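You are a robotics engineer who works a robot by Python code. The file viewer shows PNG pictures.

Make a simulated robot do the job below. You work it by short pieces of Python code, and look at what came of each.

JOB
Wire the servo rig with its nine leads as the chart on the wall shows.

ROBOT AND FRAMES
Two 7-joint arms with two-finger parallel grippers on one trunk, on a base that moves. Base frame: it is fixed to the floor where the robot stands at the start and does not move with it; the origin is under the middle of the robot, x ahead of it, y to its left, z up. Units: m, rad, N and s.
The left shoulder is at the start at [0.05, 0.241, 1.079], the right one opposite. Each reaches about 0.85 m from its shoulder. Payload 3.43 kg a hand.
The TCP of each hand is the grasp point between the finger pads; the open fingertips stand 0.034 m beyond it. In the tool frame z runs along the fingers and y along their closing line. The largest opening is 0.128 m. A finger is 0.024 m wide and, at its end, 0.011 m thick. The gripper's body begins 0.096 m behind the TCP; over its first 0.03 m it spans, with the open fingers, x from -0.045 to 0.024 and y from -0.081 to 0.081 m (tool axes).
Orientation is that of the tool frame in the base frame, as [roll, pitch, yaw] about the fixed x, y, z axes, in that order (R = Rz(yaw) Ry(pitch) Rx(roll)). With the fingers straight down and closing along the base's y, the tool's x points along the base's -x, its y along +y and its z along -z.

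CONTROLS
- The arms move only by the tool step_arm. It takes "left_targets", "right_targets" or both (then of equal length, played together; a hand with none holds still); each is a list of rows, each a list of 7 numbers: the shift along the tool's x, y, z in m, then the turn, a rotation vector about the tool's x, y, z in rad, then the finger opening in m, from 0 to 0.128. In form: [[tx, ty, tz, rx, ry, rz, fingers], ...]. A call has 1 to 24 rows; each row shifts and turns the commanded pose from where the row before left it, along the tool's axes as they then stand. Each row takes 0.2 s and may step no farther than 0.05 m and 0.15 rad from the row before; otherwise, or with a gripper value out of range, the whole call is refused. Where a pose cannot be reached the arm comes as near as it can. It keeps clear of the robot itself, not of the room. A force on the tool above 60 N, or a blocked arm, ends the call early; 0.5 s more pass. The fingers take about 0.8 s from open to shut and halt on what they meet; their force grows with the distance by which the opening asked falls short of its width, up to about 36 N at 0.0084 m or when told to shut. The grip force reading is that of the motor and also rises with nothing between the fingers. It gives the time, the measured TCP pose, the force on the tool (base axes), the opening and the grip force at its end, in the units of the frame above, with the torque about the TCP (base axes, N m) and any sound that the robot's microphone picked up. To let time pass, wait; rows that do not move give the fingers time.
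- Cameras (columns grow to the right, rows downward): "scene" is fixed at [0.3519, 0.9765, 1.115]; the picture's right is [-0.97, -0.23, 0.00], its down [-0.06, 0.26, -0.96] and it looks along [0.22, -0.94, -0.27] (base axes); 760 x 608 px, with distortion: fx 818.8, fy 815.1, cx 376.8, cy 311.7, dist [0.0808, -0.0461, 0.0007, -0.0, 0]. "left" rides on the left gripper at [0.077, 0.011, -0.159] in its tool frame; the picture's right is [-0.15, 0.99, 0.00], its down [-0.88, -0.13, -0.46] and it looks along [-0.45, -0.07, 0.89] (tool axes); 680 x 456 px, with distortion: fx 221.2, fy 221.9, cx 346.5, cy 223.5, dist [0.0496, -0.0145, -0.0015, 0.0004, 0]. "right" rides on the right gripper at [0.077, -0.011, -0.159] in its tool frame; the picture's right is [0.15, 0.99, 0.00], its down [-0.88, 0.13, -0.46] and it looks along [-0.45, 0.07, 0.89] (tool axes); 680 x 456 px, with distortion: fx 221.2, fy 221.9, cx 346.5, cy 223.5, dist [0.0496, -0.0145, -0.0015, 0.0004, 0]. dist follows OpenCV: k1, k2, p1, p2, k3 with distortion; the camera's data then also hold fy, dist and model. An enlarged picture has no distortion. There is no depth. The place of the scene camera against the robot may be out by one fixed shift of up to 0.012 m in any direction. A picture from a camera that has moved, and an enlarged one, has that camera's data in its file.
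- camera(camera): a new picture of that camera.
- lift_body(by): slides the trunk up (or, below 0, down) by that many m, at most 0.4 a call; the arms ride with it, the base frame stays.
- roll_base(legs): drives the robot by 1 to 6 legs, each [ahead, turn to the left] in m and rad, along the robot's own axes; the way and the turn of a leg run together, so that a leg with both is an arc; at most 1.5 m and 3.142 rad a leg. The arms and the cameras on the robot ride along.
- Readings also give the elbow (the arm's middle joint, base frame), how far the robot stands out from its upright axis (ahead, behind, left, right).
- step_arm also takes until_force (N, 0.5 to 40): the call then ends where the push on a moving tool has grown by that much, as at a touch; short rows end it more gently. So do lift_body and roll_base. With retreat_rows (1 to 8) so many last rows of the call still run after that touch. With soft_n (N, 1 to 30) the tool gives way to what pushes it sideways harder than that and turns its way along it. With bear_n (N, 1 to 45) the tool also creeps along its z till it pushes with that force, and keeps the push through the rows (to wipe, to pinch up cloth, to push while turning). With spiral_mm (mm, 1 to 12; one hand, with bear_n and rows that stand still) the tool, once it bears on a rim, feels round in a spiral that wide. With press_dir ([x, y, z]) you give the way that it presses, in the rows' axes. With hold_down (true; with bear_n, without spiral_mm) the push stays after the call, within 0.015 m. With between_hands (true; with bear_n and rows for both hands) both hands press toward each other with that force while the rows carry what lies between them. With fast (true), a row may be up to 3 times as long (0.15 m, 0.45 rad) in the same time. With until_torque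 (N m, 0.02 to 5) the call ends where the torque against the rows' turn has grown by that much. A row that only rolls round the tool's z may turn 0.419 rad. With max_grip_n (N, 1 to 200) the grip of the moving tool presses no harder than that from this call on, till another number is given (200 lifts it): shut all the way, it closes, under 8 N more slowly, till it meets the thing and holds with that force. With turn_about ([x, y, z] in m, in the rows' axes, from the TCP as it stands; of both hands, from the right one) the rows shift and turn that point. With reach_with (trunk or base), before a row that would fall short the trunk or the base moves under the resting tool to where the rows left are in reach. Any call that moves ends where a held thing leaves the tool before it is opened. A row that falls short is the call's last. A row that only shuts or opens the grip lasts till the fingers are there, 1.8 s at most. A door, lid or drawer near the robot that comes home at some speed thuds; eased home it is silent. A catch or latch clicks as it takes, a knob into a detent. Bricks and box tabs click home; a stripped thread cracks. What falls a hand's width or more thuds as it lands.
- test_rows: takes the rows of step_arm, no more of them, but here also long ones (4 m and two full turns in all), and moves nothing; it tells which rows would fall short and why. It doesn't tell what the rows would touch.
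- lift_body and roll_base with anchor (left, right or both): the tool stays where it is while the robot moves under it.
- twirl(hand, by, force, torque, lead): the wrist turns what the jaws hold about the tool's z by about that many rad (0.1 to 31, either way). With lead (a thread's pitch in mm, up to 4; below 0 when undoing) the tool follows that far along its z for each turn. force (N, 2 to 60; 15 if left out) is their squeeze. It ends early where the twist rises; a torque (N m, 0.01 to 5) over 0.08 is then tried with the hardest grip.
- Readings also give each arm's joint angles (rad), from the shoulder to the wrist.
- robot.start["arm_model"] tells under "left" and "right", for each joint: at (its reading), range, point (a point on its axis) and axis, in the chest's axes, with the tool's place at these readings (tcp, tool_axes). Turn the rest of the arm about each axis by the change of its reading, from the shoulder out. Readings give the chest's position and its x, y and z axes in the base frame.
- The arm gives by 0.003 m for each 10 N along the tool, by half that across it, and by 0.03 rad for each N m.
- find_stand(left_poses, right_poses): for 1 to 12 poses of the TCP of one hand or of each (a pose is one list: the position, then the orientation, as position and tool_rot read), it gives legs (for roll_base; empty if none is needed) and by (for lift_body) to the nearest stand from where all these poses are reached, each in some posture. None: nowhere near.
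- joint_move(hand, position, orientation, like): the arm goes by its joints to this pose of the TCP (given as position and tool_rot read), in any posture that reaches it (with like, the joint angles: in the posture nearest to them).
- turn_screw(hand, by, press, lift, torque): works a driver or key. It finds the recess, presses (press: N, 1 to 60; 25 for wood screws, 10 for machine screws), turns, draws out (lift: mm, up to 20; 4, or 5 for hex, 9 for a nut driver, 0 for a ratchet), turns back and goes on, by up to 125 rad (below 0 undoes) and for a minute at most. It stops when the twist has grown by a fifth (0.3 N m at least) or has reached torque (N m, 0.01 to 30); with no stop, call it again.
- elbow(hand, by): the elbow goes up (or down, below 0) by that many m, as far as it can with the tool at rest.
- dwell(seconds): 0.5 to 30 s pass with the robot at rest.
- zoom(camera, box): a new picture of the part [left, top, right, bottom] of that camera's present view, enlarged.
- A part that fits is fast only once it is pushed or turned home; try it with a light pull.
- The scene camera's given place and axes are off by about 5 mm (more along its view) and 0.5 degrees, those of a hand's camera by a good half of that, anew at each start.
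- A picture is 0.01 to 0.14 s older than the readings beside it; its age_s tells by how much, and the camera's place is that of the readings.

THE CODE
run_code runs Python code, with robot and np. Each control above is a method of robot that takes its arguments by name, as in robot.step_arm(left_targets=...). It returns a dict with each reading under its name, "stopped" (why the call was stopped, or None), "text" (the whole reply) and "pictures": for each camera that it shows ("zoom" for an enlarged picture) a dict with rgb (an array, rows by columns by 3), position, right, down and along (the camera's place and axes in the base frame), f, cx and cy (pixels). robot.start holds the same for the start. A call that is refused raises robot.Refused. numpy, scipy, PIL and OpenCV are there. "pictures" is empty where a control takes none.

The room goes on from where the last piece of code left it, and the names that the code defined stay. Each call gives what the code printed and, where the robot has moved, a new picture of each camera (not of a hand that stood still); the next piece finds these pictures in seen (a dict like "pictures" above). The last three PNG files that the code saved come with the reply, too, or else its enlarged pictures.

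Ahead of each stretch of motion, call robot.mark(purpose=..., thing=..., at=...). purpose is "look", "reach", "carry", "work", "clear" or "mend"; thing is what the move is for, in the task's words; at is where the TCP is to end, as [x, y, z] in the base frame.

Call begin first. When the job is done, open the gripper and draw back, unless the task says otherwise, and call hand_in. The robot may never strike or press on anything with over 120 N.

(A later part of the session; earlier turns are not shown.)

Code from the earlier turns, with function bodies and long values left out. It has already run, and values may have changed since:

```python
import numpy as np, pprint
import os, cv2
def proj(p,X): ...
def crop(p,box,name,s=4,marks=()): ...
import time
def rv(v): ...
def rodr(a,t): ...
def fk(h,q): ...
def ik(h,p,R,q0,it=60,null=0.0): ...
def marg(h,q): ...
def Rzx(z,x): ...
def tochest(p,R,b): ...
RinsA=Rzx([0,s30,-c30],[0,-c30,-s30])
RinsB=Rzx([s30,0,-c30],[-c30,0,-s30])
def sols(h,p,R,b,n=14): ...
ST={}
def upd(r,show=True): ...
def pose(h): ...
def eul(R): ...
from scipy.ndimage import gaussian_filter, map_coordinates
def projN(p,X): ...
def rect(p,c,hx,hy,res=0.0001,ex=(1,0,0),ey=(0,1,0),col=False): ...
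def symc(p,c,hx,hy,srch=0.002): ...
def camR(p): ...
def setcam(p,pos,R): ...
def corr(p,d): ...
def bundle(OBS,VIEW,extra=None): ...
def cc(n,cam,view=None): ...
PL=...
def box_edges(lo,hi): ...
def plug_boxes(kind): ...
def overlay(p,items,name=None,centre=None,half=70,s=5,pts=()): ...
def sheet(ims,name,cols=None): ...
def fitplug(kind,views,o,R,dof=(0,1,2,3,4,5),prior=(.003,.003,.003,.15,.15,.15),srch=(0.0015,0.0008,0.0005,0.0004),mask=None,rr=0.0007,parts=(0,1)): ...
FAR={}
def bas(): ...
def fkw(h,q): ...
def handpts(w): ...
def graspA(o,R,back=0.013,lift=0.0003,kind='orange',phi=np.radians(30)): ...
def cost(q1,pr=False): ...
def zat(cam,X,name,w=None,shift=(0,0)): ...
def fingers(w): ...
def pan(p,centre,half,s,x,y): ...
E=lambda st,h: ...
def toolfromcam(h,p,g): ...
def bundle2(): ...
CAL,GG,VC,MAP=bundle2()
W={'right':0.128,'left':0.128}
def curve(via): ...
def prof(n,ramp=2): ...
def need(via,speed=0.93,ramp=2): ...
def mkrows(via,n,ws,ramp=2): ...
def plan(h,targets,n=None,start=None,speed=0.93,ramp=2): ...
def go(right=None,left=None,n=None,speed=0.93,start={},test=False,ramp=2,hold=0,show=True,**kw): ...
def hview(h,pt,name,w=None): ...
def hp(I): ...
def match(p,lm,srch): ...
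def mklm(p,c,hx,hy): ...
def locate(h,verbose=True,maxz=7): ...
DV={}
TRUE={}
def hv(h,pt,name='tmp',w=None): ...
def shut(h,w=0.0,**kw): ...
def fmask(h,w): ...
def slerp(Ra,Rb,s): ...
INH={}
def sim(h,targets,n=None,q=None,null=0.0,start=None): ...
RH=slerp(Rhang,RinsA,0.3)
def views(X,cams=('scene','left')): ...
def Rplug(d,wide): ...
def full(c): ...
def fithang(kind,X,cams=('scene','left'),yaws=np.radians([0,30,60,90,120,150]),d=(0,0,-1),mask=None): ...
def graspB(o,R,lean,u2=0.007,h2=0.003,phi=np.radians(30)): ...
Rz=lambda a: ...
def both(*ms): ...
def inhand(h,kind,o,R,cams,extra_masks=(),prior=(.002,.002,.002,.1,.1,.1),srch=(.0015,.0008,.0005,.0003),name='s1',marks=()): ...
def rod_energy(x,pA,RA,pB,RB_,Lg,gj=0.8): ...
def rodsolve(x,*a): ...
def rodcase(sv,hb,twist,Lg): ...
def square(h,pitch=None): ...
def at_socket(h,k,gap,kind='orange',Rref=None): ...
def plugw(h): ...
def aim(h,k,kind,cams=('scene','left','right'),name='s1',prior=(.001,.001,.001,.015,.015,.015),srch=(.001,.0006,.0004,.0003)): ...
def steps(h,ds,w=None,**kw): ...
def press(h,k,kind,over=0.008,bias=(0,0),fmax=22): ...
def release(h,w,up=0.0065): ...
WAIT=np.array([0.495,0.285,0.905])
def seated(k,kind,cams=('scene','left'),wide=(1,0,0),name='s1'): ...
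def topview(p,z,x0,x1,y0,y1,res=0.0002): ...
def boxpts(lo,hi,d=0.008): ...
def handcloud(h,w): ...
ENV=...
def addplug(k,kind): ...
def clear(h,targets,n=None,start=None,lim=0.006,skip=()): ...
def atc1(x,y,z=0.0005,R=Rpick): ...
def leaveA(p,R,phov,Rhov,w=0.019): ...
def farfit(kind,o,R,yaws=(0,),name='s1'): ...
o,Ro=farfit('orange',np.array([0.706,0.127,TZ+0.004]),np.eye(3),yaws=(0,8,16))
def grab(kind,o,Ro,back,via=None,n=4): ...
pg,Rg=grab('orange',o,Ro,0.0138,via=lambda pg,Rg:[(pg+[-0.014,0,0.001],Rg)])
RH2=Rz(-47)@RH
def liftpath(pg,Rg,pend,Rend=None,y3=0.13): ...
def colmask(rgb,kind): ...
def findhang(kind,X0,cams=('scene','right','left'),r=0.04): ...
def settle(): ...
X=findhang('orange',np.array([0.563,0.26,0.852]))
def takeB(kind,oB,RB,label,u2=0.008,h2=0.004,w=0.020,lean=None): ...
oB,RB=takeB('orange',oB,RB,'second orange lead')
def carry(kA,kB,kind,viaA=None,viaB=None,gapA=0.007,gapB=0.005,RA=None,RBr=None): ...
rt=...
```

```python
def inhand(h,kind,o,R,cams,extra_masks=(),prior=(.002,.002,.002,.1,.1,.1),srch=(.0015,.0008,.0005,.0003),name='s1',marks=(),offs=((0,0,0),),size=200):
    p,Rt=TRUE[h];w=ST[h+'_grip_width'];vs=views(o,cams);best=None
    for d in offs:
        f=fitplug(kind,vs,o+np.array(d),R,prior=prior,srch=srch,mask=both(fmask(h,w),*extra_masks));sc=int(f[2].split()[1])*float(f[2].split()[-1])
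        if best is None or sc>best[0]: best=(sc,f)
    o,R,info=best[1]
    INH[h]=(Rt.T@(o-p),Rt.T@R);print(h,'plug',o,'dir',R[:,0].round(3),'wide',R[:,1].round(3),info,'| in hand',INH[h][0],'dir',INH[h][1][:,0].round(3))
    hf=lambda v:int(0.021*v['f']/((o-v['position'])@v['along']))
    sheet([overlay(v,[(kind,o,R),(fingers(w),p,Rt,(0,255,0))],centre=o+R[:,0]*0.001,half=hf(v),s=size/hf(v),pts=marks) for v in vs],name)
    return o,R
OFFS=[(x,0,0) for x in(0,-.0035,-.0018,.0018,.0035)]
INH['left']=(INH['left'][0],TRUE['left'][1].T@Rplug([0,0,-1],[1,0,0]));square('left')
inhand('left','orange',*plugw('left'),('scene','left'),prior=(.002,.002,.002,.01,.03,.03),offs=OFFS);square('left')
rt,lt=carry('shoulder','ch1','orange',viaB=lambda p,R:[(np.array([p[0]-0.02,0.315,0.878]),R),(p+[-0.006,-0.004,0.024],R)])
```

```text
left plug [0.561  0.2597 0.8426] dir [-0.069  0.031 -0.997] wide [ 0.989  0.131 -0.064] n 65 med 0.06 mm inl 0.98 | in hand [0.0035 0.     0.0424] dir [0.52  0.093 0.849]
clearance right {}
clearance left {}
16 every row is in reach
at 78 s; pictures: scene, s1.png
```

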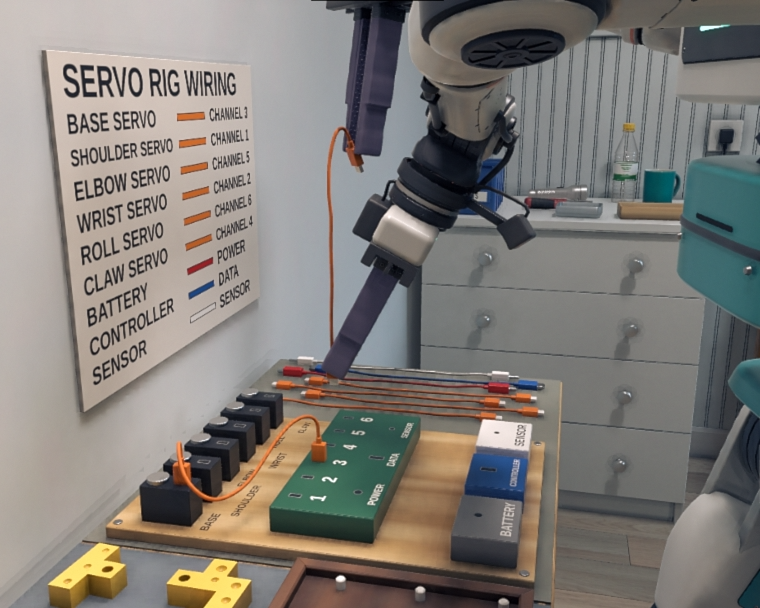

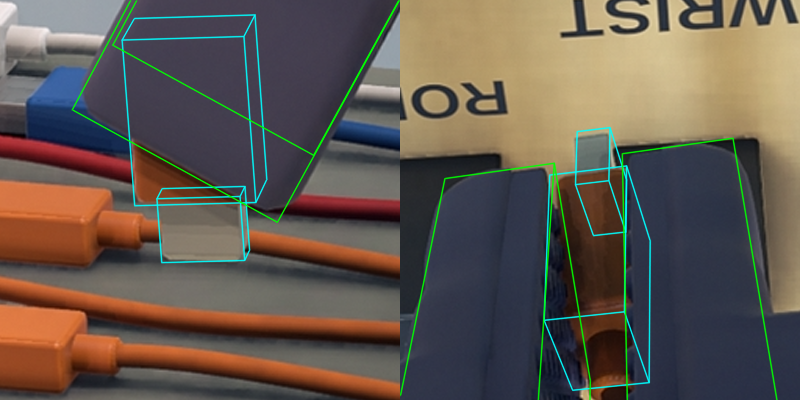

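```python
_inhand=inhand
def inhand(h,kind,cams,name='s1',marks=(),offs=((0,0,0),),srch=(.0015,.0008,.0005,.0003),size=200):
    square(h);o,R=plugw(h);p,Rt=TRUE[h];w=ST[h+'_grip_width'];vs=views(o,cams);best=None;oth='left' if h=='right' else 'right'
    dof=(0,1,2,4) if abs(INH[h][1][1,1])>0.7 else (0,1,2,5)
    for d in offs:
        f=fitplug(kind,vs,o+np.array(d),R,dof=dof,prior=(.002,.002,.002,.02,.02,.02),srch=srch,mask=both(fmask(h,w),fmask(oth,ST[oth+'_grip_width'])));sc=int(f[2].split()[1])*float(f[2].split()[-1])
        if best is None or sc>best[0]: best=(sc,f)
    o,R,info=best[1];INH[h]=(Rt.T@(o-p),Rt.T@R)
    print(h,'plug',o,'dir',R[:,0].round(3),'wide',R[:,1].round(3),info,'| in hand',INH[h][0],'pitch %.1f'%np.degrees(np.arcsin(INH[h][1][0,0])))
    hf=lambda v:int(0.021*v['f']/((o-v['position'])@v['along']))
    sheet([overlay(v,[(kind,o,R),(fingers(w),p,Rt,(0,255,0))],centre=o+R[:,0]*0.001,half=hf(v),s=size/hf(v),pts=marks) for v in vs],name)
    return o,R
def aim(h,k,kind,cams=('scene','left','right'),name='s1',**kw):
    o,R=inhand(h,kind,cams,name=name,marks=[MAP[k]],srch=(.001,.0006,.0004,.0003),**kw)
    print('   tip - socket (mm)',((o+R[:,0]*PL[kind]['tl']-MAP[k])*1000).round(2));return o,R
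def takeB(kind,oB,RB,label,u2=0.008,h2=0.004,w=0.020,lean=None):
    if lean is None:
        c=[s*RB[:,i] for i in((1,2) if PL[kind]['rnd'] else (1,)) for s in(-1,1)];lean=min(c,key=lambda a:a[0]-0.15*a[1])
    pb,Rb_,u=graspB(oB,RB,lean,u2=u2,h2=h2)
    lt=[(pb+u*0.028+[0,0,0.007],Rb_,w+0.002),(pb,Rb_,w)];clear('left',lt,start=TRUE['left'])
    r=go(left=lt,start=TRUE,test=True,n=7)
    if 'every row' not in r['text']: return None
    robot.mark(purpose='reach',thing='hanging plug of the '+label,at=[float(a) for a in pb])
    go(left=lt,start=TRUE,n=max(6,need([pose('left')]+[t[:2] for t in lt])),show=False);shut('left')
    pl,Rl=locate('left');locate('right');Rp=Rplug(RB[:,0],u) if PL[kind]['rnd'] else RB;INH['left']=(Rl.T@(oB-pl)*[1,0,1],Rl.T@Rp)
    return inhand('left',kind,('scene','left'),offs=OFFS)
square('left',30);inhand('left','orange',('scene','left'))
rt,lt=carry('shoulder','ch1','orange',viaB=lambda p,R:[(np.array([p[0]-0.02,0.315,0.878]),R),(p+[-0.006,-0.004,0.024],R)])
robot.mark(purpose='carry',thing='lead from the shoulder servo to channel 1',at=[float(a) for a in rt[-1][0]])
go(right=rt,left=lt,start=TRUE,n=16);settle();locate('left');locate('right');aim('left','ch1','orange');aim('right','shoulder','orange',name='s2');
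```

```text
left plug [0.5609 0.2597 0.8428] dir [-0.046 -0.061 -0.997] wide [ 0.997  0.051 -0.049] n 52 med 0.03 mm inl 0.90 | in hand [0.0035 0.     0.0422] pitch 30.5
clearance right {}
clearance left {}
16 every row is in reach
t 81.4 stopped None
  right [0.659, 0.3282, 0.8365] [-3.141, 0.515, -1.573] F [0.9, 0.2, 0.5] w 0.0118 36.3 q [ 1.25  0.3  -1.48  1.13  1.6  -1.   -0.63]
  left [0.544, 0.3744, 0.8273] [3.135, 0.527, 3.14] F [0.0, -0.7, -0.1] w 0.0068 36.2 q [ 1.52  0.49 -2.02  1.97 -2.39  1.1  -1.55]
locate left 14 marks, rms 0.10 px bad [] tool [0.5437 0.3749 0.8275] - reading (mm) [-0.3  0.5  0.2] sd [0.13 0.17 0.13 0.79 0.65 0.4 ]
locate right 21 marks, rms 0.21 px bad [] tool [0.6576 0.3272 0.8371] - reading (mm) [-1.4 -1.   0.6] sd [0.07 0.08 0.06 0.39 0.28 0.25]
left plug [0.5619 0.3752 0.789 ] dir [ 0.024  0.005 -1.   ] wide [1.    0.002 0.024] n 103 med 0.10 mm inl 0.93 | in hand [0.0037 0.     0.0425] pitch 28.9
   tip - socket (mm) [-0.66 -0.77  5.2 ]
right plug [0.6578 0.3503 0.7997] dir [ 0.     0.011 -1.   ] wide [ 1.    -0.003  0.   ] n 117 med 0.08 mm inl 0.99 | in hand [-0.0015 -0.0001  0.0439] pitch 29.0
   tip - socket (mm) [ 0.52 -1.17  5.93]
at 81 s; pictures: scene, right, left, s1.png, s2.png
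```

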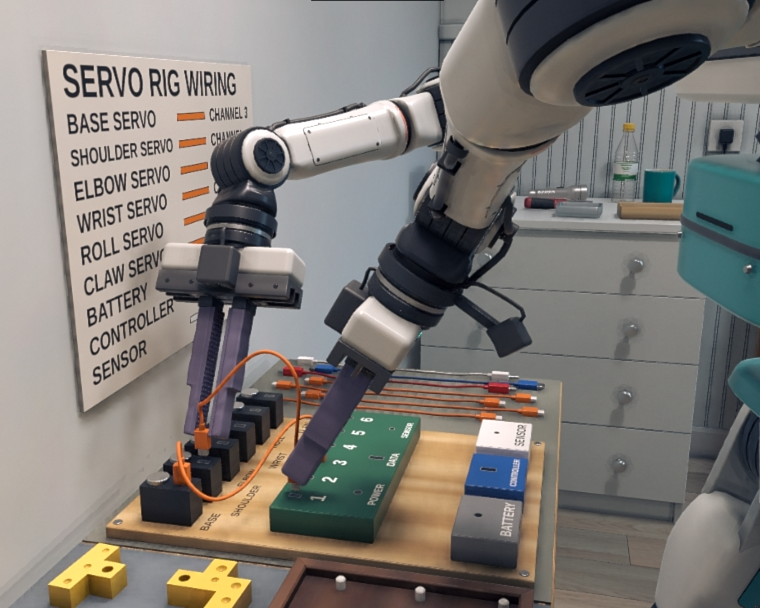

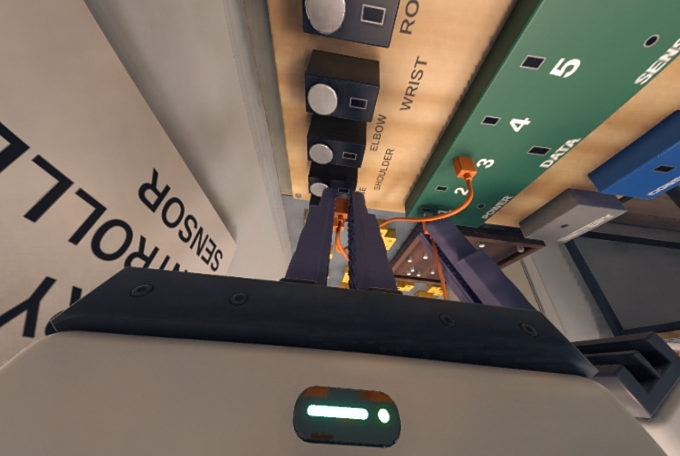

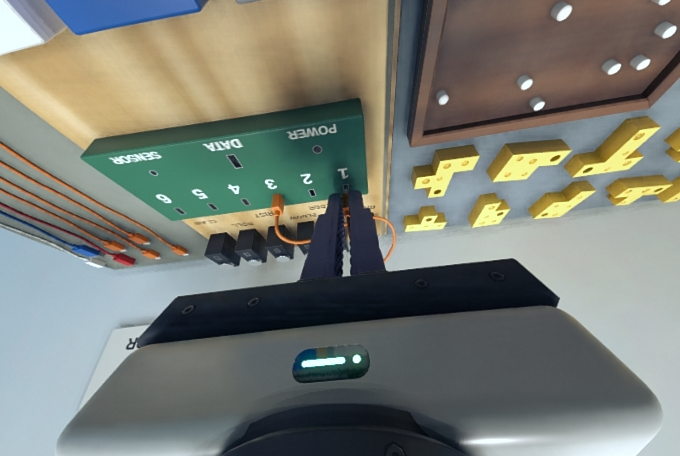

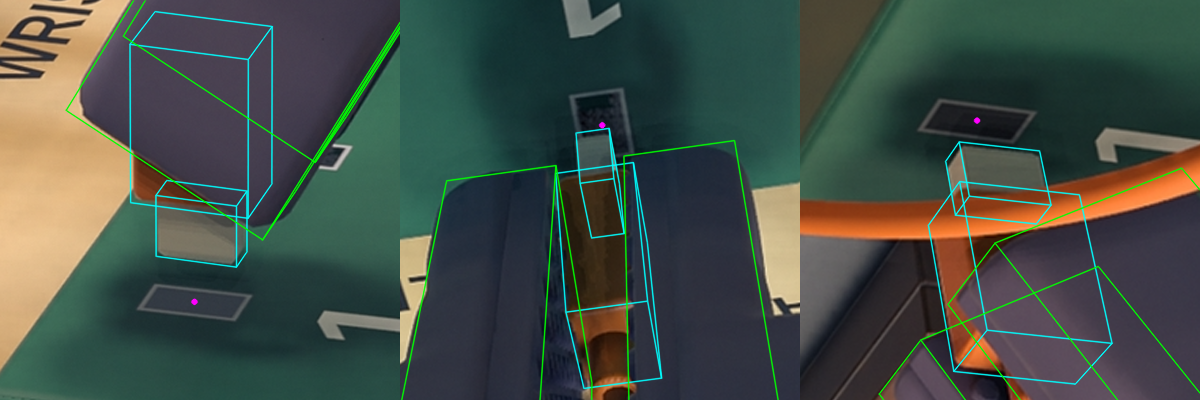

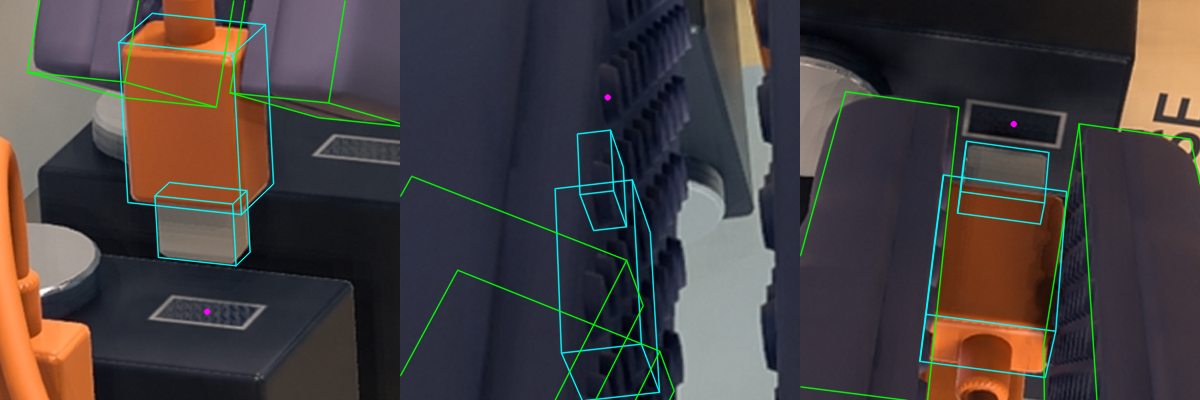

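```python
def insert(h,k,kind,label,over=0.0075):
    robot.mark(purpose='work',thing='plug into '+label,at=[float(a) for a in TRUE[h][0]+MAP[k]-plugw(h)[0]])
    r=press(h,k,kind,over=over);locate(h);e=(plugw(h)[0]-MAP[k])*1000;ok='snap' in str(r.get('heard')) and e[2]<0.5
    print('front face - socket (mm)',e.round(2),'OK' if ok else 'NOT SURE');return ok
def leaveB(k,kind,label,w=0.02,wait=None,vias=(),up=0.0065):
    wait=WAIT if wait is None else np.array(wait)
    robot.mark(purpose='clear',thing='plug in '+label,at=[float(a) for a in wait]);release('left',w,up);addplug(k,kind)
    p,R=pose('left');lt=[(p+[-0.022,0,0.03],R,w+0.002)]+list(vias)+[(wait,RinsB,0.024)]
    go(left=lt,n=max(6,need([(p,R)]+[t[:2] for t in lt])),show=False);settle();locate('left');locate('right')
if insert('left','ch1','orange','channel 1'):
    leaveB('ch1','orange','channel 1');seated('ch1','orange',('scene','left','right'));aim('right','shoulder','orange',name='s2')
```

```text
left t 83.4 stopped None [0.5451, 0.3756, 0.8143] F [-4.0, 0.8, 13.7] T [0.07, -0.06, 0.02] w 0.0068 {'heard': 'snap'}
locate left 22 marks, rms 0.12 px bad [] tool [0.5442 0.3757 0.8149] - reading (mm) [-0.9  0.1  0.6] sd [0.09 0.1  0.09 0.42 0.4  0.33]
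front face - socket (mm) [ 0.1   0.08 -0.25] OK
left t 84.7 stopped None [0.545, 0.3755, 0.813] F [0.1, 0.5, -0.2] T [0.0, 0.05, -0.01] w 0.0199 {'left_mean force': [0.3, -0.03, -0.28], 'right_mean force': [0.13, 0.24, -0.1]}
locate left 27 marks, rms 0.11 px bad [] tool [0.4935 0.2845 0.9063] - reading (mm) [-0.9 -0.3  0.3] sd [0.15 0.16 0.06 0.48 0.42 0.39]
locate right 20 marks, rms 0.23 px bad [] tool [0.6579 0.3276 0.8374] - reading (mm) [-1.1  0.8  1.3] sd [0.07 0.08 0.07 0.4  0.29 0.26]
ch1 front face - socket (mm) [ 0.25  0.13 -0.54] dir [ 0.004  0.017 -1.   ] n 254 med 0.06 mm inl 0.91
right plug [0.658  0.3507 0.8   ] dir [-0.     0.005 -1.   ] wide [ 1.    -0.003 -0.   ] n 156 med 0.08 mm inl 0.90 | in hand [-0.0015 -0.0001  0.0439] pitch 29.4
   tip - socket (mm) [ 0.78 -0.83  6.19]
at 86 s; pictures: scene, left, s1.png, s2.png
```

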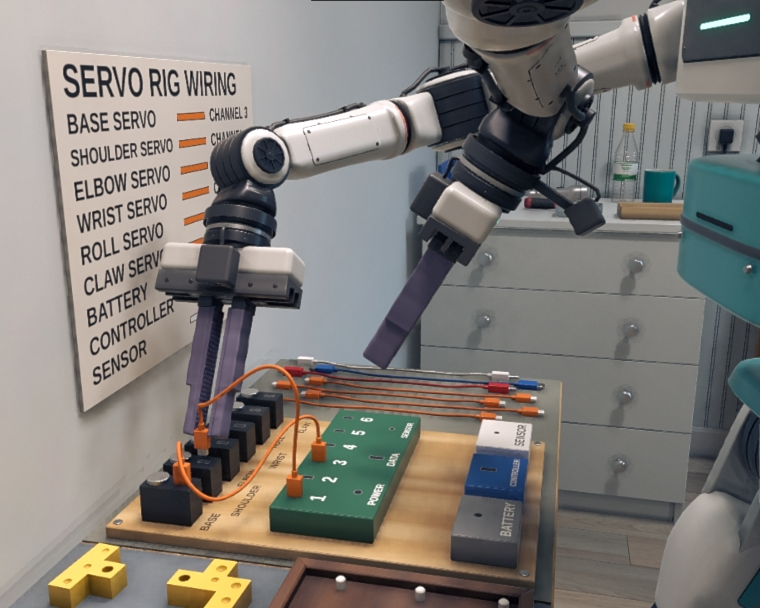

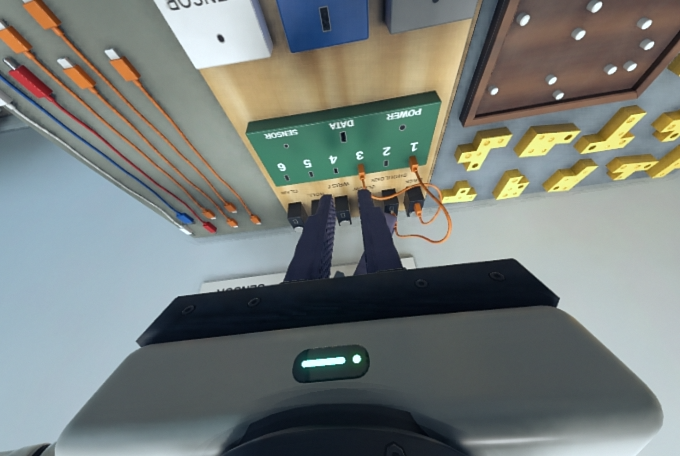

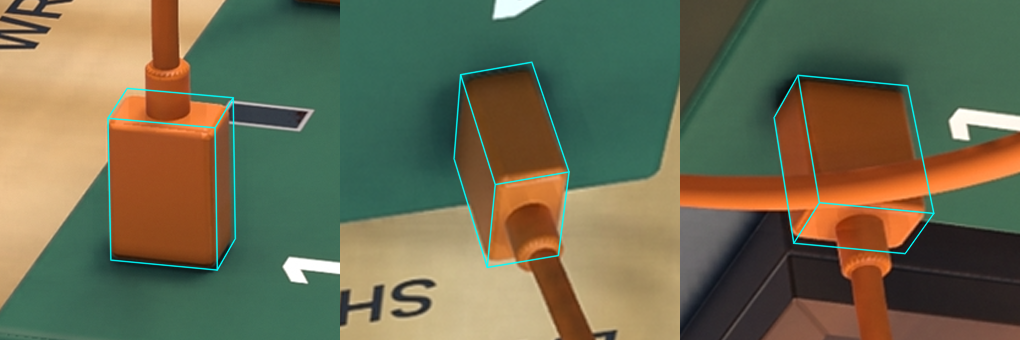

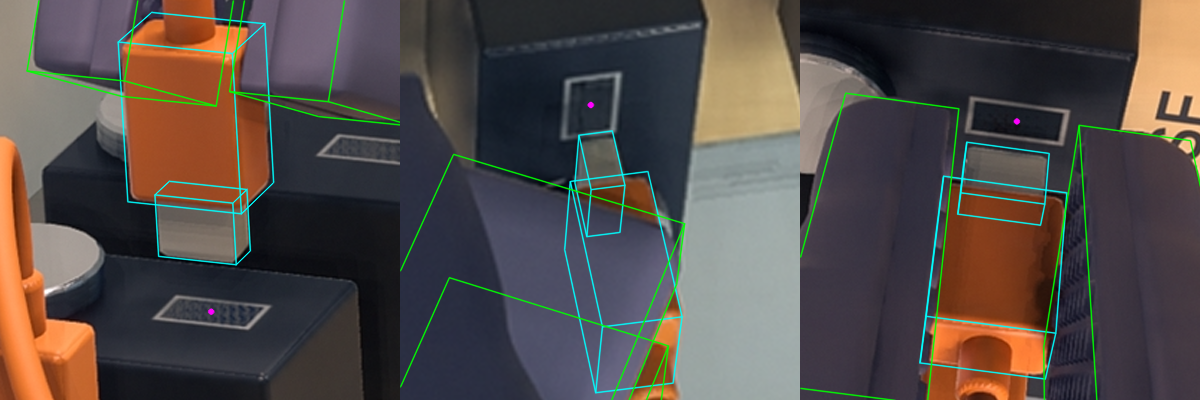

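```python
def leaveA_(k,kind,label,nxt,nlabel,w=0.021,wn=0.019,back=0.0135,up=0.0068,path=None):
    p,R=TRUE['right'];robot.mark(purpose='clear',thing='plug in '+label,at=[float(a) for a in p+[0,-0.03,0.045]]);release('right',w,up);addplug(k,kind)
    kn,o,Ro=FAR[nxt];pg,Rg=graspA(o,Ro,back=back);ph=pg+[-0.008,0,0.018];p,R=pose('right')
    rt=(path or leaveA)(p,R,ph,Rg,wn);clear('right',rt,skip=('plug '+k,));n=need([(p,R)]+[t[:2] for t in rt])
    r=go(right=rt,test=True,n=n)
    if 'every row' not in r['text']: return None
    robot.mark(purpose='reach',thing='far plug of the '+nlabel,at=[float(a) for a in pg])
    go(right=rt,n=n,show=False);settle();locate('right');locate('left');return farfit(kn,o,Ro,name='s2')
if insert('right','shoulder','orange','the shoulder servo',over=0.007):
    o,Ro=leaveA_('shoulder','orange','the shoulder servo','o4','third orange lead');seated('shoulder','orange')
```

```text
right t 88.3 stopped None [0.6581, 0.3281, 0.8229] F [-0.3, -2.3, 12.6] T [0.18, 0.03, 0.04] w 0.0118 {'heard': 'snap'}
locate right 21 marks, rms 0.19 px bad [] tool [0.657  0.3278 0.8236] - reading (mm) [-1.1 -0.3  0.7] sd [0.06 0.07 0.05 0.4  0.27 0.28]
front face - socket (mm) [ 0.04 -0.29 -0.35] OK
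right t 89.6 stopped None [0.6584, 0.3284, 0.8232] F [0.5, -0.3, 0.4] T [0.02, 0.04, 0.01] w 0.0205 {'left_mean force': [-0.02, 0.02, -0.09], 'right_mean force': [0.08, 0.09, 0.04]}
clearance right {}
19 every row is in reach
locate right 5 marks, rms 0.12 px bad [] tool [0.653  0.0896 0.7862] - reading (mm) [-1.4  0.   0.4] sd [0.1  0.18 0.24 0.89 0.76 0.54]
locate left 26 marks, rms 0.10 px bad [] tool [0.4933 0.2851 0.9062] - reading (mm) [-0.7 -1.2  0.4] sd [0.16 0.16 0.06 0.49 0.43 0.4 ]
plug [0.7007 0.0885 0.7443] yaw deg 0.3 n 110 med 0.06 mm inl 0.91
shoulder front face - socket (mm) [-0.05 -0.05  0.28] dir [-0.001 -0.    -1.   ] n 173 med 0.07 mm inl 0.93
at 94 s; pictures: scene, right, s2.png, s1.png
```

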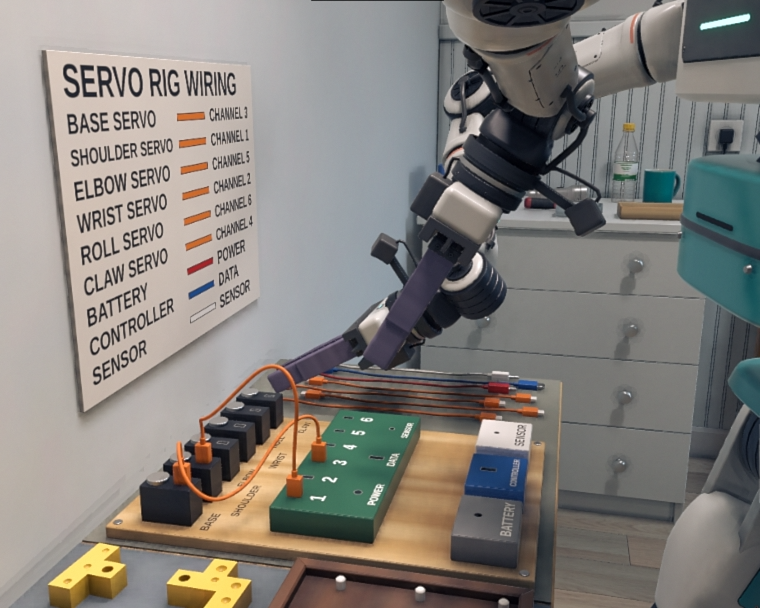

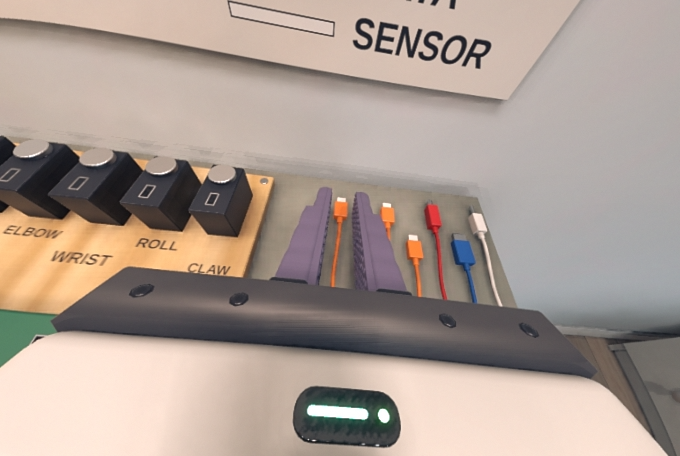

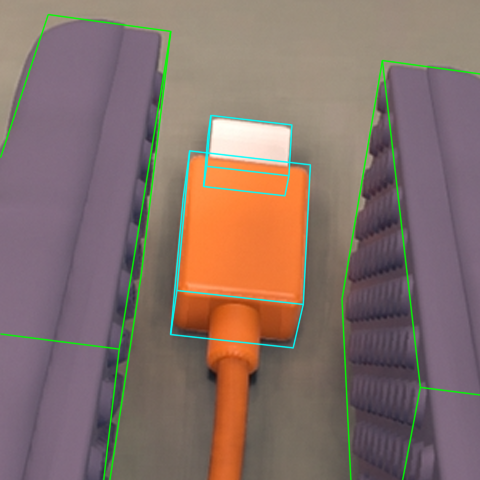

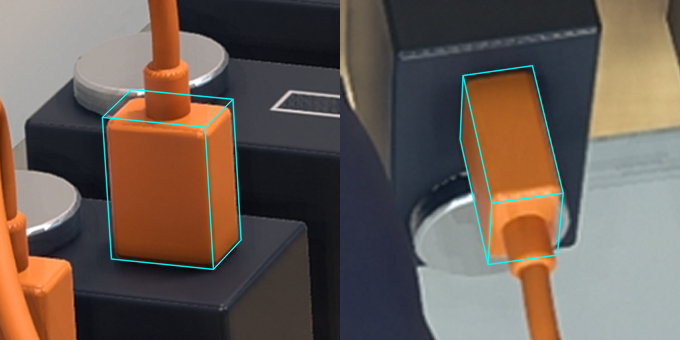

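```python
def hang(kind,pg,Rg,pend,label,Rend=None,y3=0.13,off=(0.021,0.038,-0.236),path=None,fit=True):
    rt=(path or liftpath)(pg,Rg,pend,Rend,y3);clear('right',rt,start=TRUE['right']);n=min(24,need([pose('right')]+rt)+1)
    r=go(right=rt,start=TRUE,test=True,n=n)
    if 'every row' not in r['text']: return None
    robot.mark(purpose='carry',thing=label,at=[float(a) for a in pend]);go(right=rt,start=TRUE,n=n);settle()
    upd(robot.dwell(seconds=0.8),False);settle();locate('left');locate('right')
    if not fit: return
    X=findhang(kind,np.array(pend)+off)
    return fithang(kind,X,('scene','left','right'),mask=both(fmask('left',0.024),fmask('right',0.012)))
pg,Rg=grab('orange',o,Ro,0.0135)
if ST['right_grip_width']>0.0105 and ST['right_grip_width']<0.0125:
    oB,RB=hang('orange',pg,Rg,[0.538,0.215,1.088],'third orange lead')
```

```text
t 95.9 stopped None
  right [0.6653, 0.0874, 0.7684] [-3.137, -1.052, 0.0] F [0.4, 0.0, -0.2] w 0.0119 35.9 q [ 1.23  0.63 -2.18  1.8  -0.1  -1.32 -0.93]
  left [0.4939, 0.2862, 0.9057] [3.137, 0.529, 3.141] F [0.1, -0.6, 0.6] w 0.0227 0.0 q [ 1.63  0.27 -1.87  2.12 -2.21  1.39 -1.37]
locate right 4 marks, rms 0.10 px bad [] tool [0.665  0.0876 0.7679] - reading (mm) [-0.3  0.2 -0.5] sd [0.12 0.17 0.23 0.88 0.88 0.65]
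grasp error mm [ 1.2 -0.8 -0.2]
plug [0.7008 0.0879 0.7443] yaw deg 1.8 n 45 med 0.10 mm inl 0.89
[-0.0023 -0.0001  0.0424] [ 0.4977 -0.      0.8673]
clearance right {}
23 every row is in reach
t 101.0 stopped None
  right [0.5387, 0.2156, 1.088] [3.135, 0.159, -2.391] F [0.1, 0.2, -0.2] w 0.0119 36.2 q [ 1.91  0.53 -1.52  1.81  1.8  -1.59  0.76]
  left [0.494, 0.2861, 0.9057] [3.137, 0.529, 3.141] F [0.3, -0.1, -0.4] w 0.0227 0.2 q [ 1.62  0.27 -1.87  2.12 -2.21  1.38 -1.36]
locate left 26 marks, rms 0.11 px bad [] tool [0.4932 0.285  0.9061] - reading (mm) [-0.7 -1.2  0.4] sd [0.16 0.16 0.06 0.49 0.43 0.4 ]
locate right 24 marks, rms 0.10 px bad [] tool [0.538  0.2152 1.0879] - reading (mm) [-0.6 -0.4 -0.2] sd [0.38 0.37 0.18 0.79 0.73 0.49]
hanging body near [0.5625 0.258  0.8525] score 1.73
plug [0.5617 0.2577 0.8437] dir [-0.025 -0.022 -0.999] wide [ 0.999  0.041 -0.026] yaw deg 2.4 n 203 med 0.07 mm inl 0.98
at 104 s; pictures: scene, right, s1.png
```

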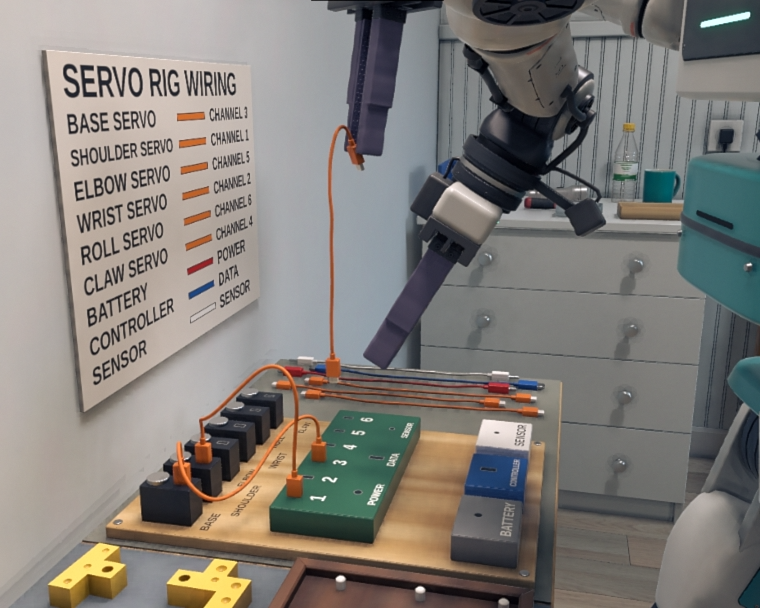

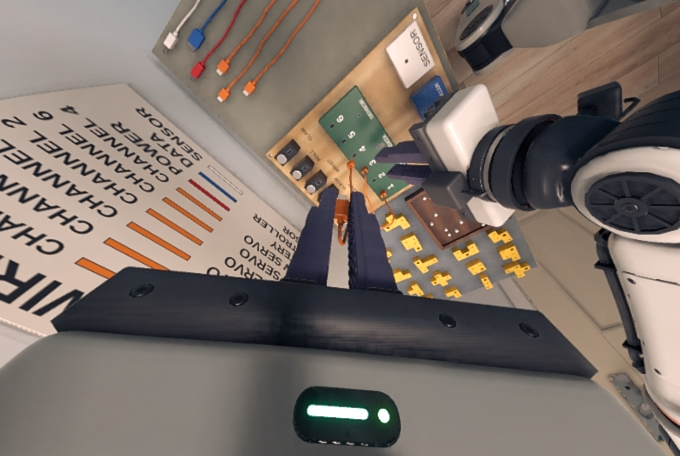

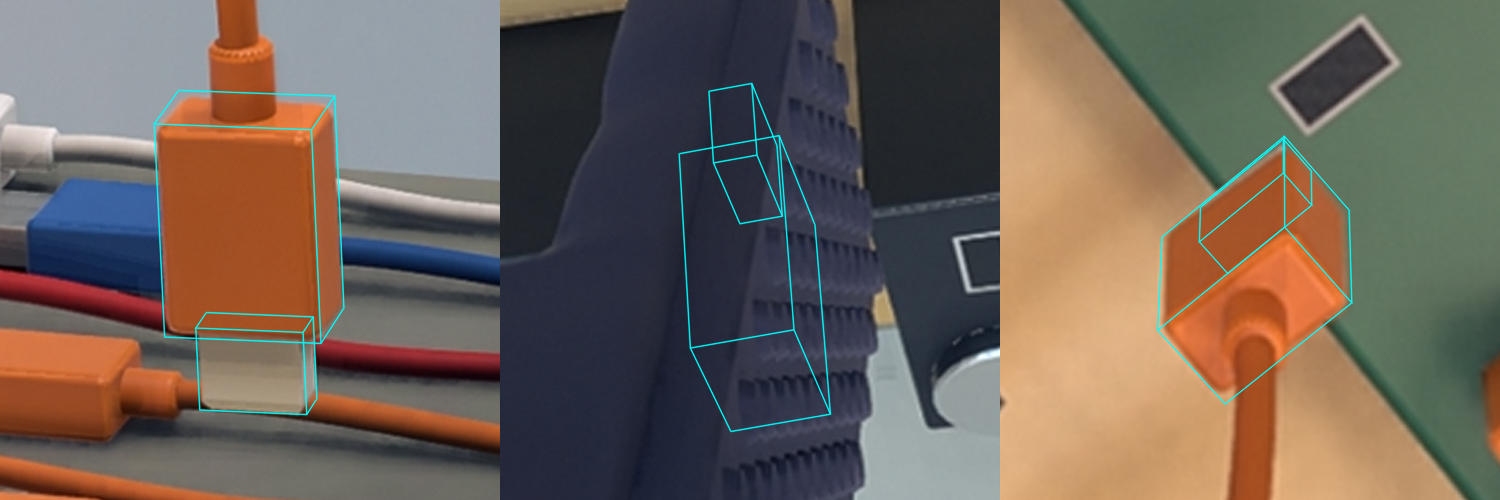

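```python
def docarry(rt,lt,kA,kB,kind,label,n=16):
    robot.mark(purpose='carry',thing=label,at=[float(a) for a in rt[-1][0]])
    go(right=rt,left=lt,start=TRUE,n=n);settle();locate('left');locate('right');aim('left',kB,kind);aim('right',kA,kind,name='s2')
_carry=carry
def carry(*a,**k):
    global OKC
    rt,lt=_carry(*a,**k);OKC='every row' in robot.test_rows(right_targets=plan('right',rt,16,TRUE['right'])[0],left_targets=plan('left',lt,16,TRUE['left'])[0])['text'];return rt,lt
res=takeB('orange',oB,RB,'third orange lead');os.replace('s1.png','s3.png')
if res and 0.006<ST['left_grip_width']<0.0075:
    rt,lt=carry('elbow','ch5','orange')
    if OKC: docarry(rt,lt,'elbow','ch5','orange','lead from the elbow servo to channel 5')
```

```text
clearance left {}
7 every row is in reach
t 107.0 stopped None
  right [0.5386, 0.2156, 1.0881] [3.135, 0.161, -2.39] F [0.4, 0.7, -0.8] w 0.0119 35.7 q [ 1.9   0.53 -1.52  1.82  1.8  -1.59  0.76]
  left [0.5488, 0.2576, 0.882] [-3.117, 0.494, -3.092] F [-0.5, 0.3, -0.8] w 0.0069 35.2 q [ 1.57  0.16 -1.86  1.84 -2.17  1.28 -1.48]
locate left 24 marks, rms 0.14 px bad [] tool [0.5485 0.2574 0.8829] - reading (mm) [-0.3 -0.2  0.9] sd [0.15 0.14 0.07 0.52 0.47 0.37]
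locate right 15 marks, rms 0.09 px bad [] tool [0.5378 0.2151 1.0879] - reading (mm) [-0.8 -0.5 -0.2] sd [0.39 0.37 0.2  0.82 0.74 0.51]
left plug [0.5616 0.2574 0.8438] dir [-0.056 -0.024 -0.998] wide [ 0.998  0.036 -0.057] n 64 med 0.14 mm inl 0.88 | in hand [0.0071 0.0004 0.0406] pitch 31.6
clearance right {}
clearance left {}
16 every row is in reach
t 110.6 stopped None
  right [0.657, 0.2856, 0.8378] [-3.142, 0.521, -1.573] F [0.8, -1.2, 0.7] w 0.0119 36.7 q [ 1.28  0.43 -1.53  1.24  1.66 -0.97 -0.66]
  left [0.5479, 0.235, 0.8275] [-3.133, 0.55, -3.13] F [-0.2, 0.0, 0.7] w 0.0069 36.5 q [ 1.46  0.07 -1.96  1.75 -2.34  1.24 -1.4 ]
locate left 22 marks, rms 0.16 px bad [] tool [0.5486 0.236  0.8279] - reading (mm) [0.7 1.  0.4] sd [0.1  0.1  0.06 0.44 0.41 0.31]
locate right 18 marks, rms 0.25 px bad [] tool [0.6575 0.2851 0.8371] - reading (mm) [ 0.5 -0.5 -0.7] sd [0.08 0.1  0.05 0.39 0.35 0.37]
left plug [0.5636 0.2357 0.7895] dir [ 0.036 -0.008 -0.999] wide [0.999 0.006 0.036] n 81 med 0.08 mm inl 0.96 | in hand [ 0.0072 -0.0001  0.0406] pitch 29.4
   tip - socket (mm) [ 1.18 -0.39  5.74]
right plug [0.6576 0.3085 0.8014] dir [-0.     0.004 -1.   ] wide [ 1.    -0.002 -0.   ] n 159 med 0.10 mm inl 0.99 | in hand [-0.0025 -0.0001  0.0426] pitch 29.6
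   tip - socket (mm) [ 0.32 -1.02  7.59]
at 111 s; pictures: scene, right, left, s3.png, s1.png, s2.png
```

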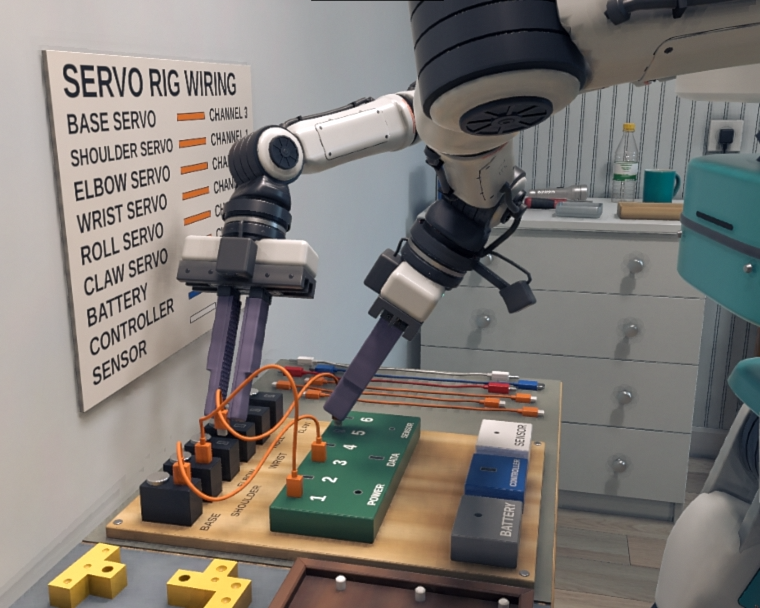

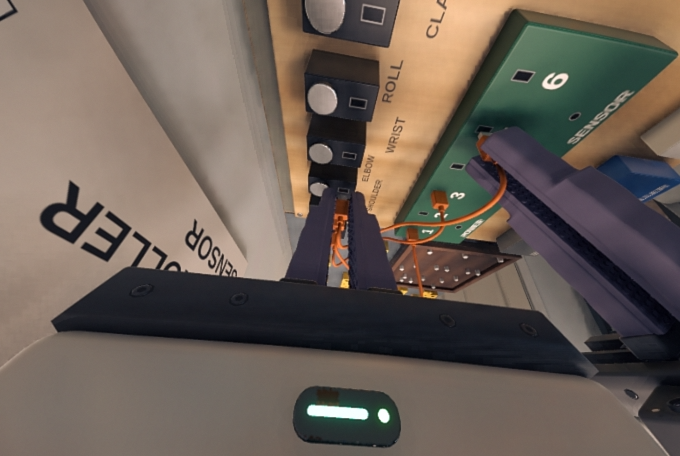

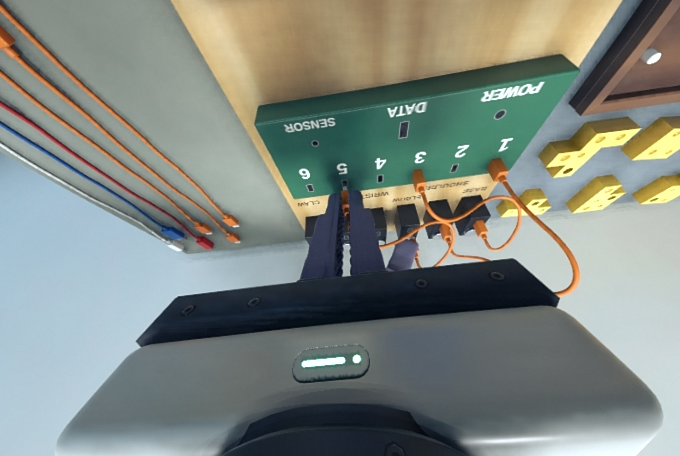

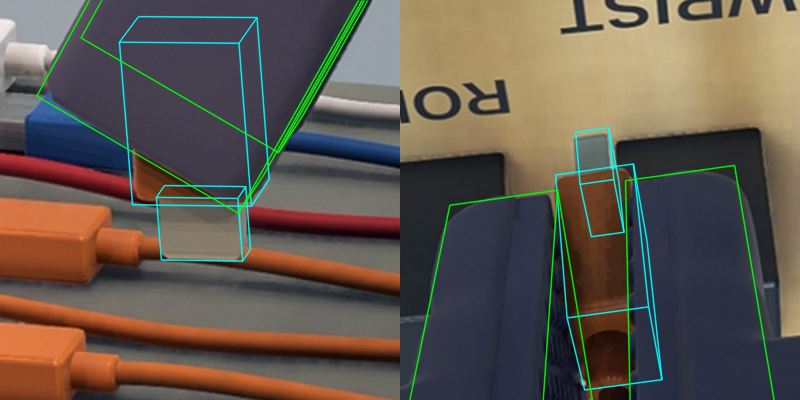

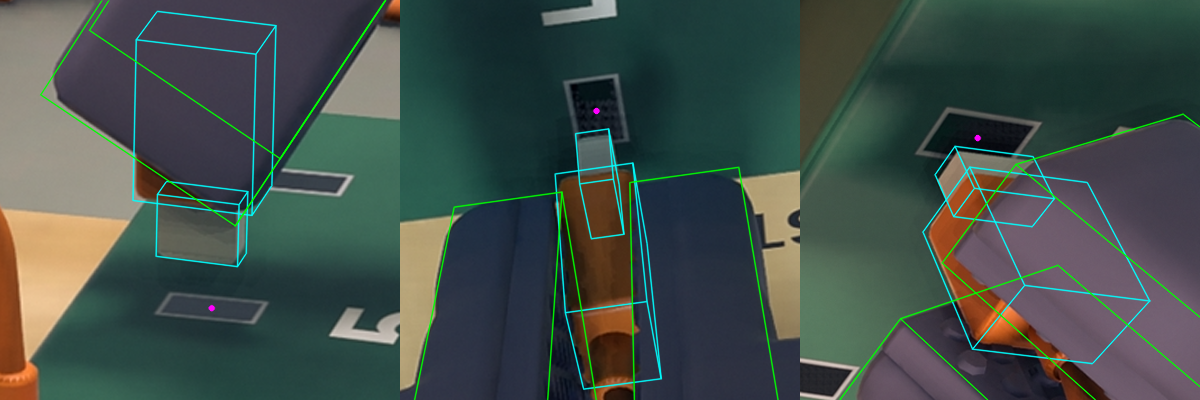

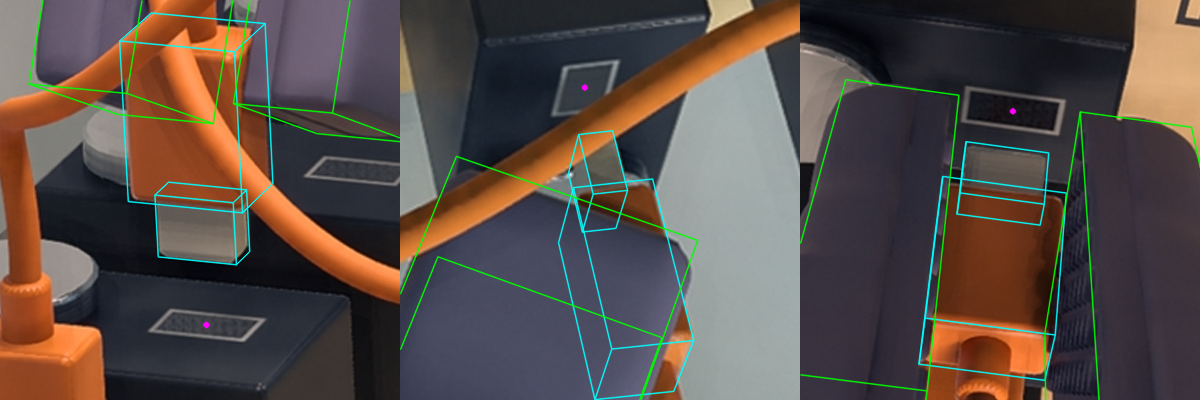

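```python
def press(h,k,kind,over=0.008,fmax=22,trim=0.75):
    p,Rt=TRUE[h];o,R=plugw(h);tl=PL[kind]['tl'];tip=o+R[:,0]*tl
    w=np.cross(R[:,0],[0,0,-1.])*trim
    if np.linalg.norm(w)<0.012: w=np.zeros(3)
    gap=tip[2]-MAP[k][2];z1=gap-max(gap-0.003,0)*0.6
    p1=MAP[k]+[0,0,z1]+rv(w)@(p-tip);R1=rv(w)@Rt
    rows=[np.r_[Rt.T@(p1-p),Rt.T@w,W[h]]];rest=z1+tl+over;n=int(np.ceil(rest/0.003))
    rows+=[np.r_[R1.T@[0,0,-rest/n],0,0,0,W[h]]]*n+[np.r_[np.zeros(6),W[h]]]
    r=upd(robot.step_arm(**{h+'_targets':[[float(a) for a in x] for x in rows]},until_force=fmax),False)
    print(h,'t',r['t'],'stopped',r['stopped'],'F',r[h+'_force'],'heard',r.get('heard'));return r
if insert('left','ch5','orange','channel 5'):
    leaveB('ch5','orange','channel 5',wait=WAIT+[0,-0.01,0.012]);seated('ch5','orange',('scene','left','right'));aim('right','elbow','orange',name='s2')
```

```text
left t 112.6 stopped None F [-2.0, 3.1, 13.8] heard snap
locate left 22 marks, rms 0.17 px bad [] tool [0.5483 0.2359 0.8151] - reading (mm) [-1.8 -1.1  0.1] sd [0.09 0.09 0.06 0.41 0.39 0.29]
front face - socket (mm) [ 0.02 -0.1  -0.37] OK
left t 113.7 stopped None [0.5504, 0.237, 0.8152] F [0.4, -0.1, 0.6] T [0.01, 0.03, 0.02] w 0.02 {'left_mean force': [0.12, 0.04, 0.02], 'right_mean force': [-0.33, -0.29, -0.02]}
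locate left 25 marks, rms 0.11 px bad [] tool [0.4918 0.2739 0.9157] - reading (mm) [-1.2  0.2 -0.4] sd [0.16 0.17 0.07 0.51 0.43 0.41]
locate right 25 marks, rms 0.22 px bad [] tool [0.6575 0.2851 0.8377] - reading (mm) [ 0.4  0.3 -0.1] sd [0.06 0.08 0.06 0.36 0.25 0.23]
ch5 front face - socket (mm) [ 0.15  0.02 -0.02] dir [ 0.022 -0.008 -1.   ] n 247 med 0.07 mm inl 0.91
right plug [0.6577 0.3084 0.8019] dir [ 0.001  0.009 -1.   ] wide [ 1.    -0.002  0.001] n 111 med 0.09 mm inl 0.99 | in hand [-0.0025 -0.      0.0427] pitch 29.3
   tip - socket (mm) [ 0.42 -1.07  8.06]
at 116 s; pictures: scene, left, s1.png, s2.png
```

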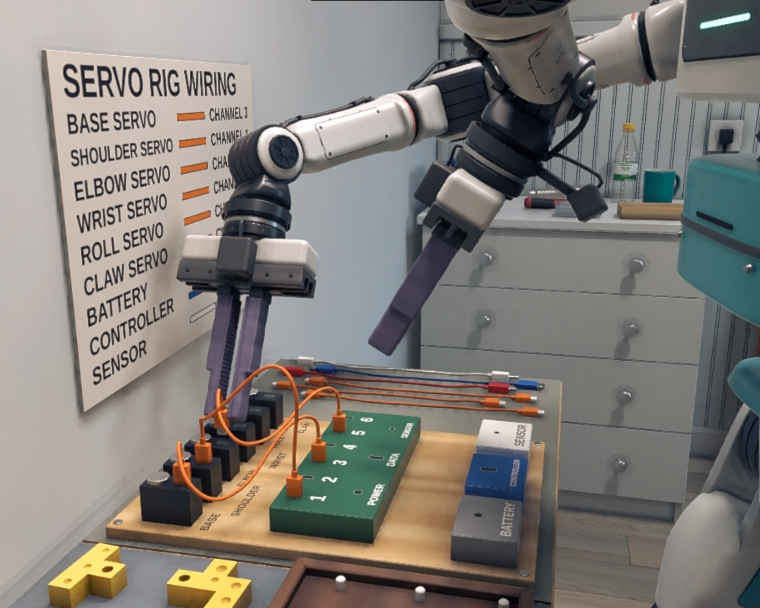

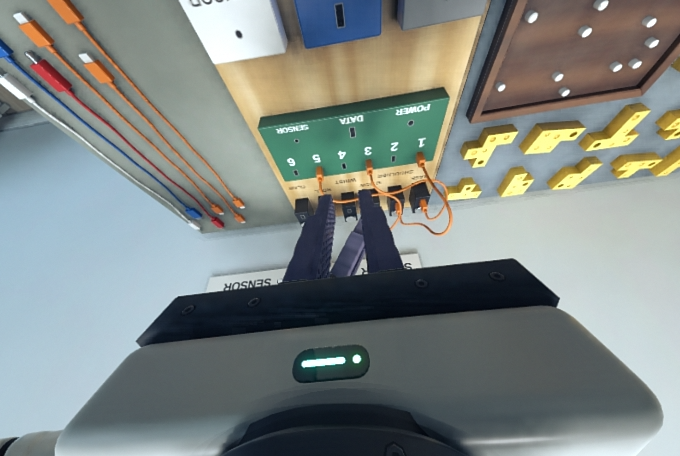

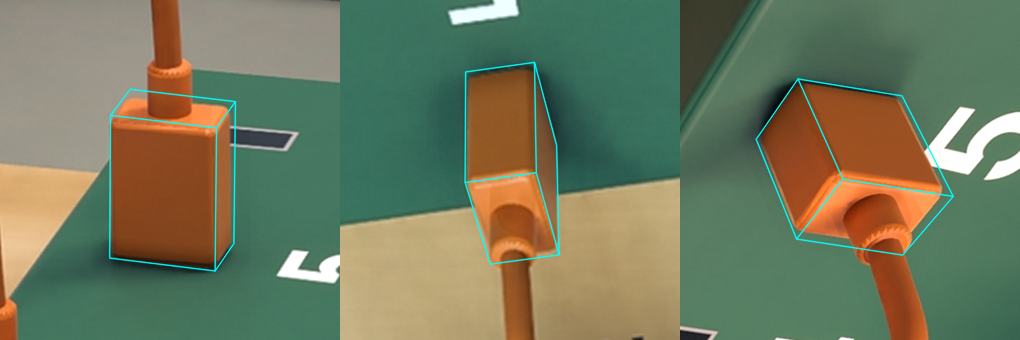

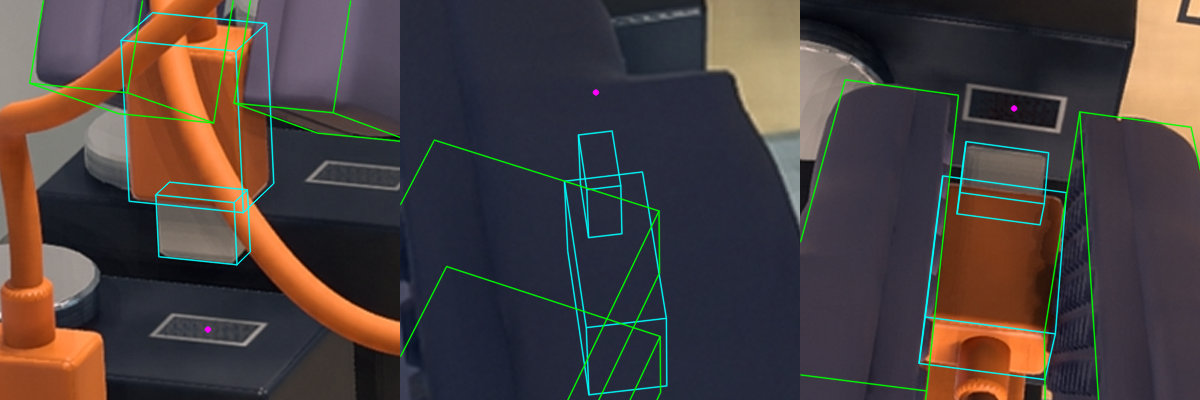

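```python
ENV['cable ch5']=([0.558,0.232,0.78],[0.615,0.30,0.838]);ENV['cable ch3']=([0.56,0.302,0.78],[0.61,0.37,0.838]);ENV['arch 1']=([0.558,0.35,0.8],[0.66,0.44,0.89])
if insert('right','elbow','orange','the elbow servo',over=0.007):
    o,Ro=leaveA_('elbow','orange','the elbow servo','o3','fourth orange lead',back=0.014);seated('elbow','orange')
```

```text
right t 118.1 stopped None F [-3.3, -2.3, 13.3] heard snap
locate right 25 marks, rms 0.26 px bad [] tool [0.6572 0.2857 0.822 ] - reading (mm) [-1.  -0.7  0.1] sd [0.05 0.06 0.05 0.31 0.21 0.23]
front face - socket (mm) [ 0.13 -0.16 -0.35] OK
right t 119.3 stopped None [0.6578, 0.2842, 0.8217] F [-0.5, 0.2, 0.5] T [-0.01, 0.02, -0.03] w 0.0208 {'left_mean force': [-0.16, -0.36, -0.23], 'right_mean force': [-0.23, -0.31, 0.13]}
clearance right {}
19 every row is in reach
locate right 7 marks, rms 0.12 px bad [] tool [0.6077 0.0655 0.7852] - reading (mm) [-0.3 -0.7  0.5] sd [0.12 0.2  0.24 0.84 0.7  0.52]
locate left 25 marks, rms 0.10 px bad [] tool [0.4919 0.2739 0.9152] - reading (mm) [0.3 0.2 0.9] sd [0.16 0.17 0.07 0.51 0.43 0.41]
plug [0.6542 0.064  0.7441] yaw deg 1.2 n 110 med 0.06 mm inl 0.95
elbow front face - socket (mm) [ 0.1  -0.08  1.13] dir [ 0.105 -0.243 -0.964] n 79 med 0.03 mm inl 0.96
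at 124 s; pictures: scene, right, s2.png, s1.png
```

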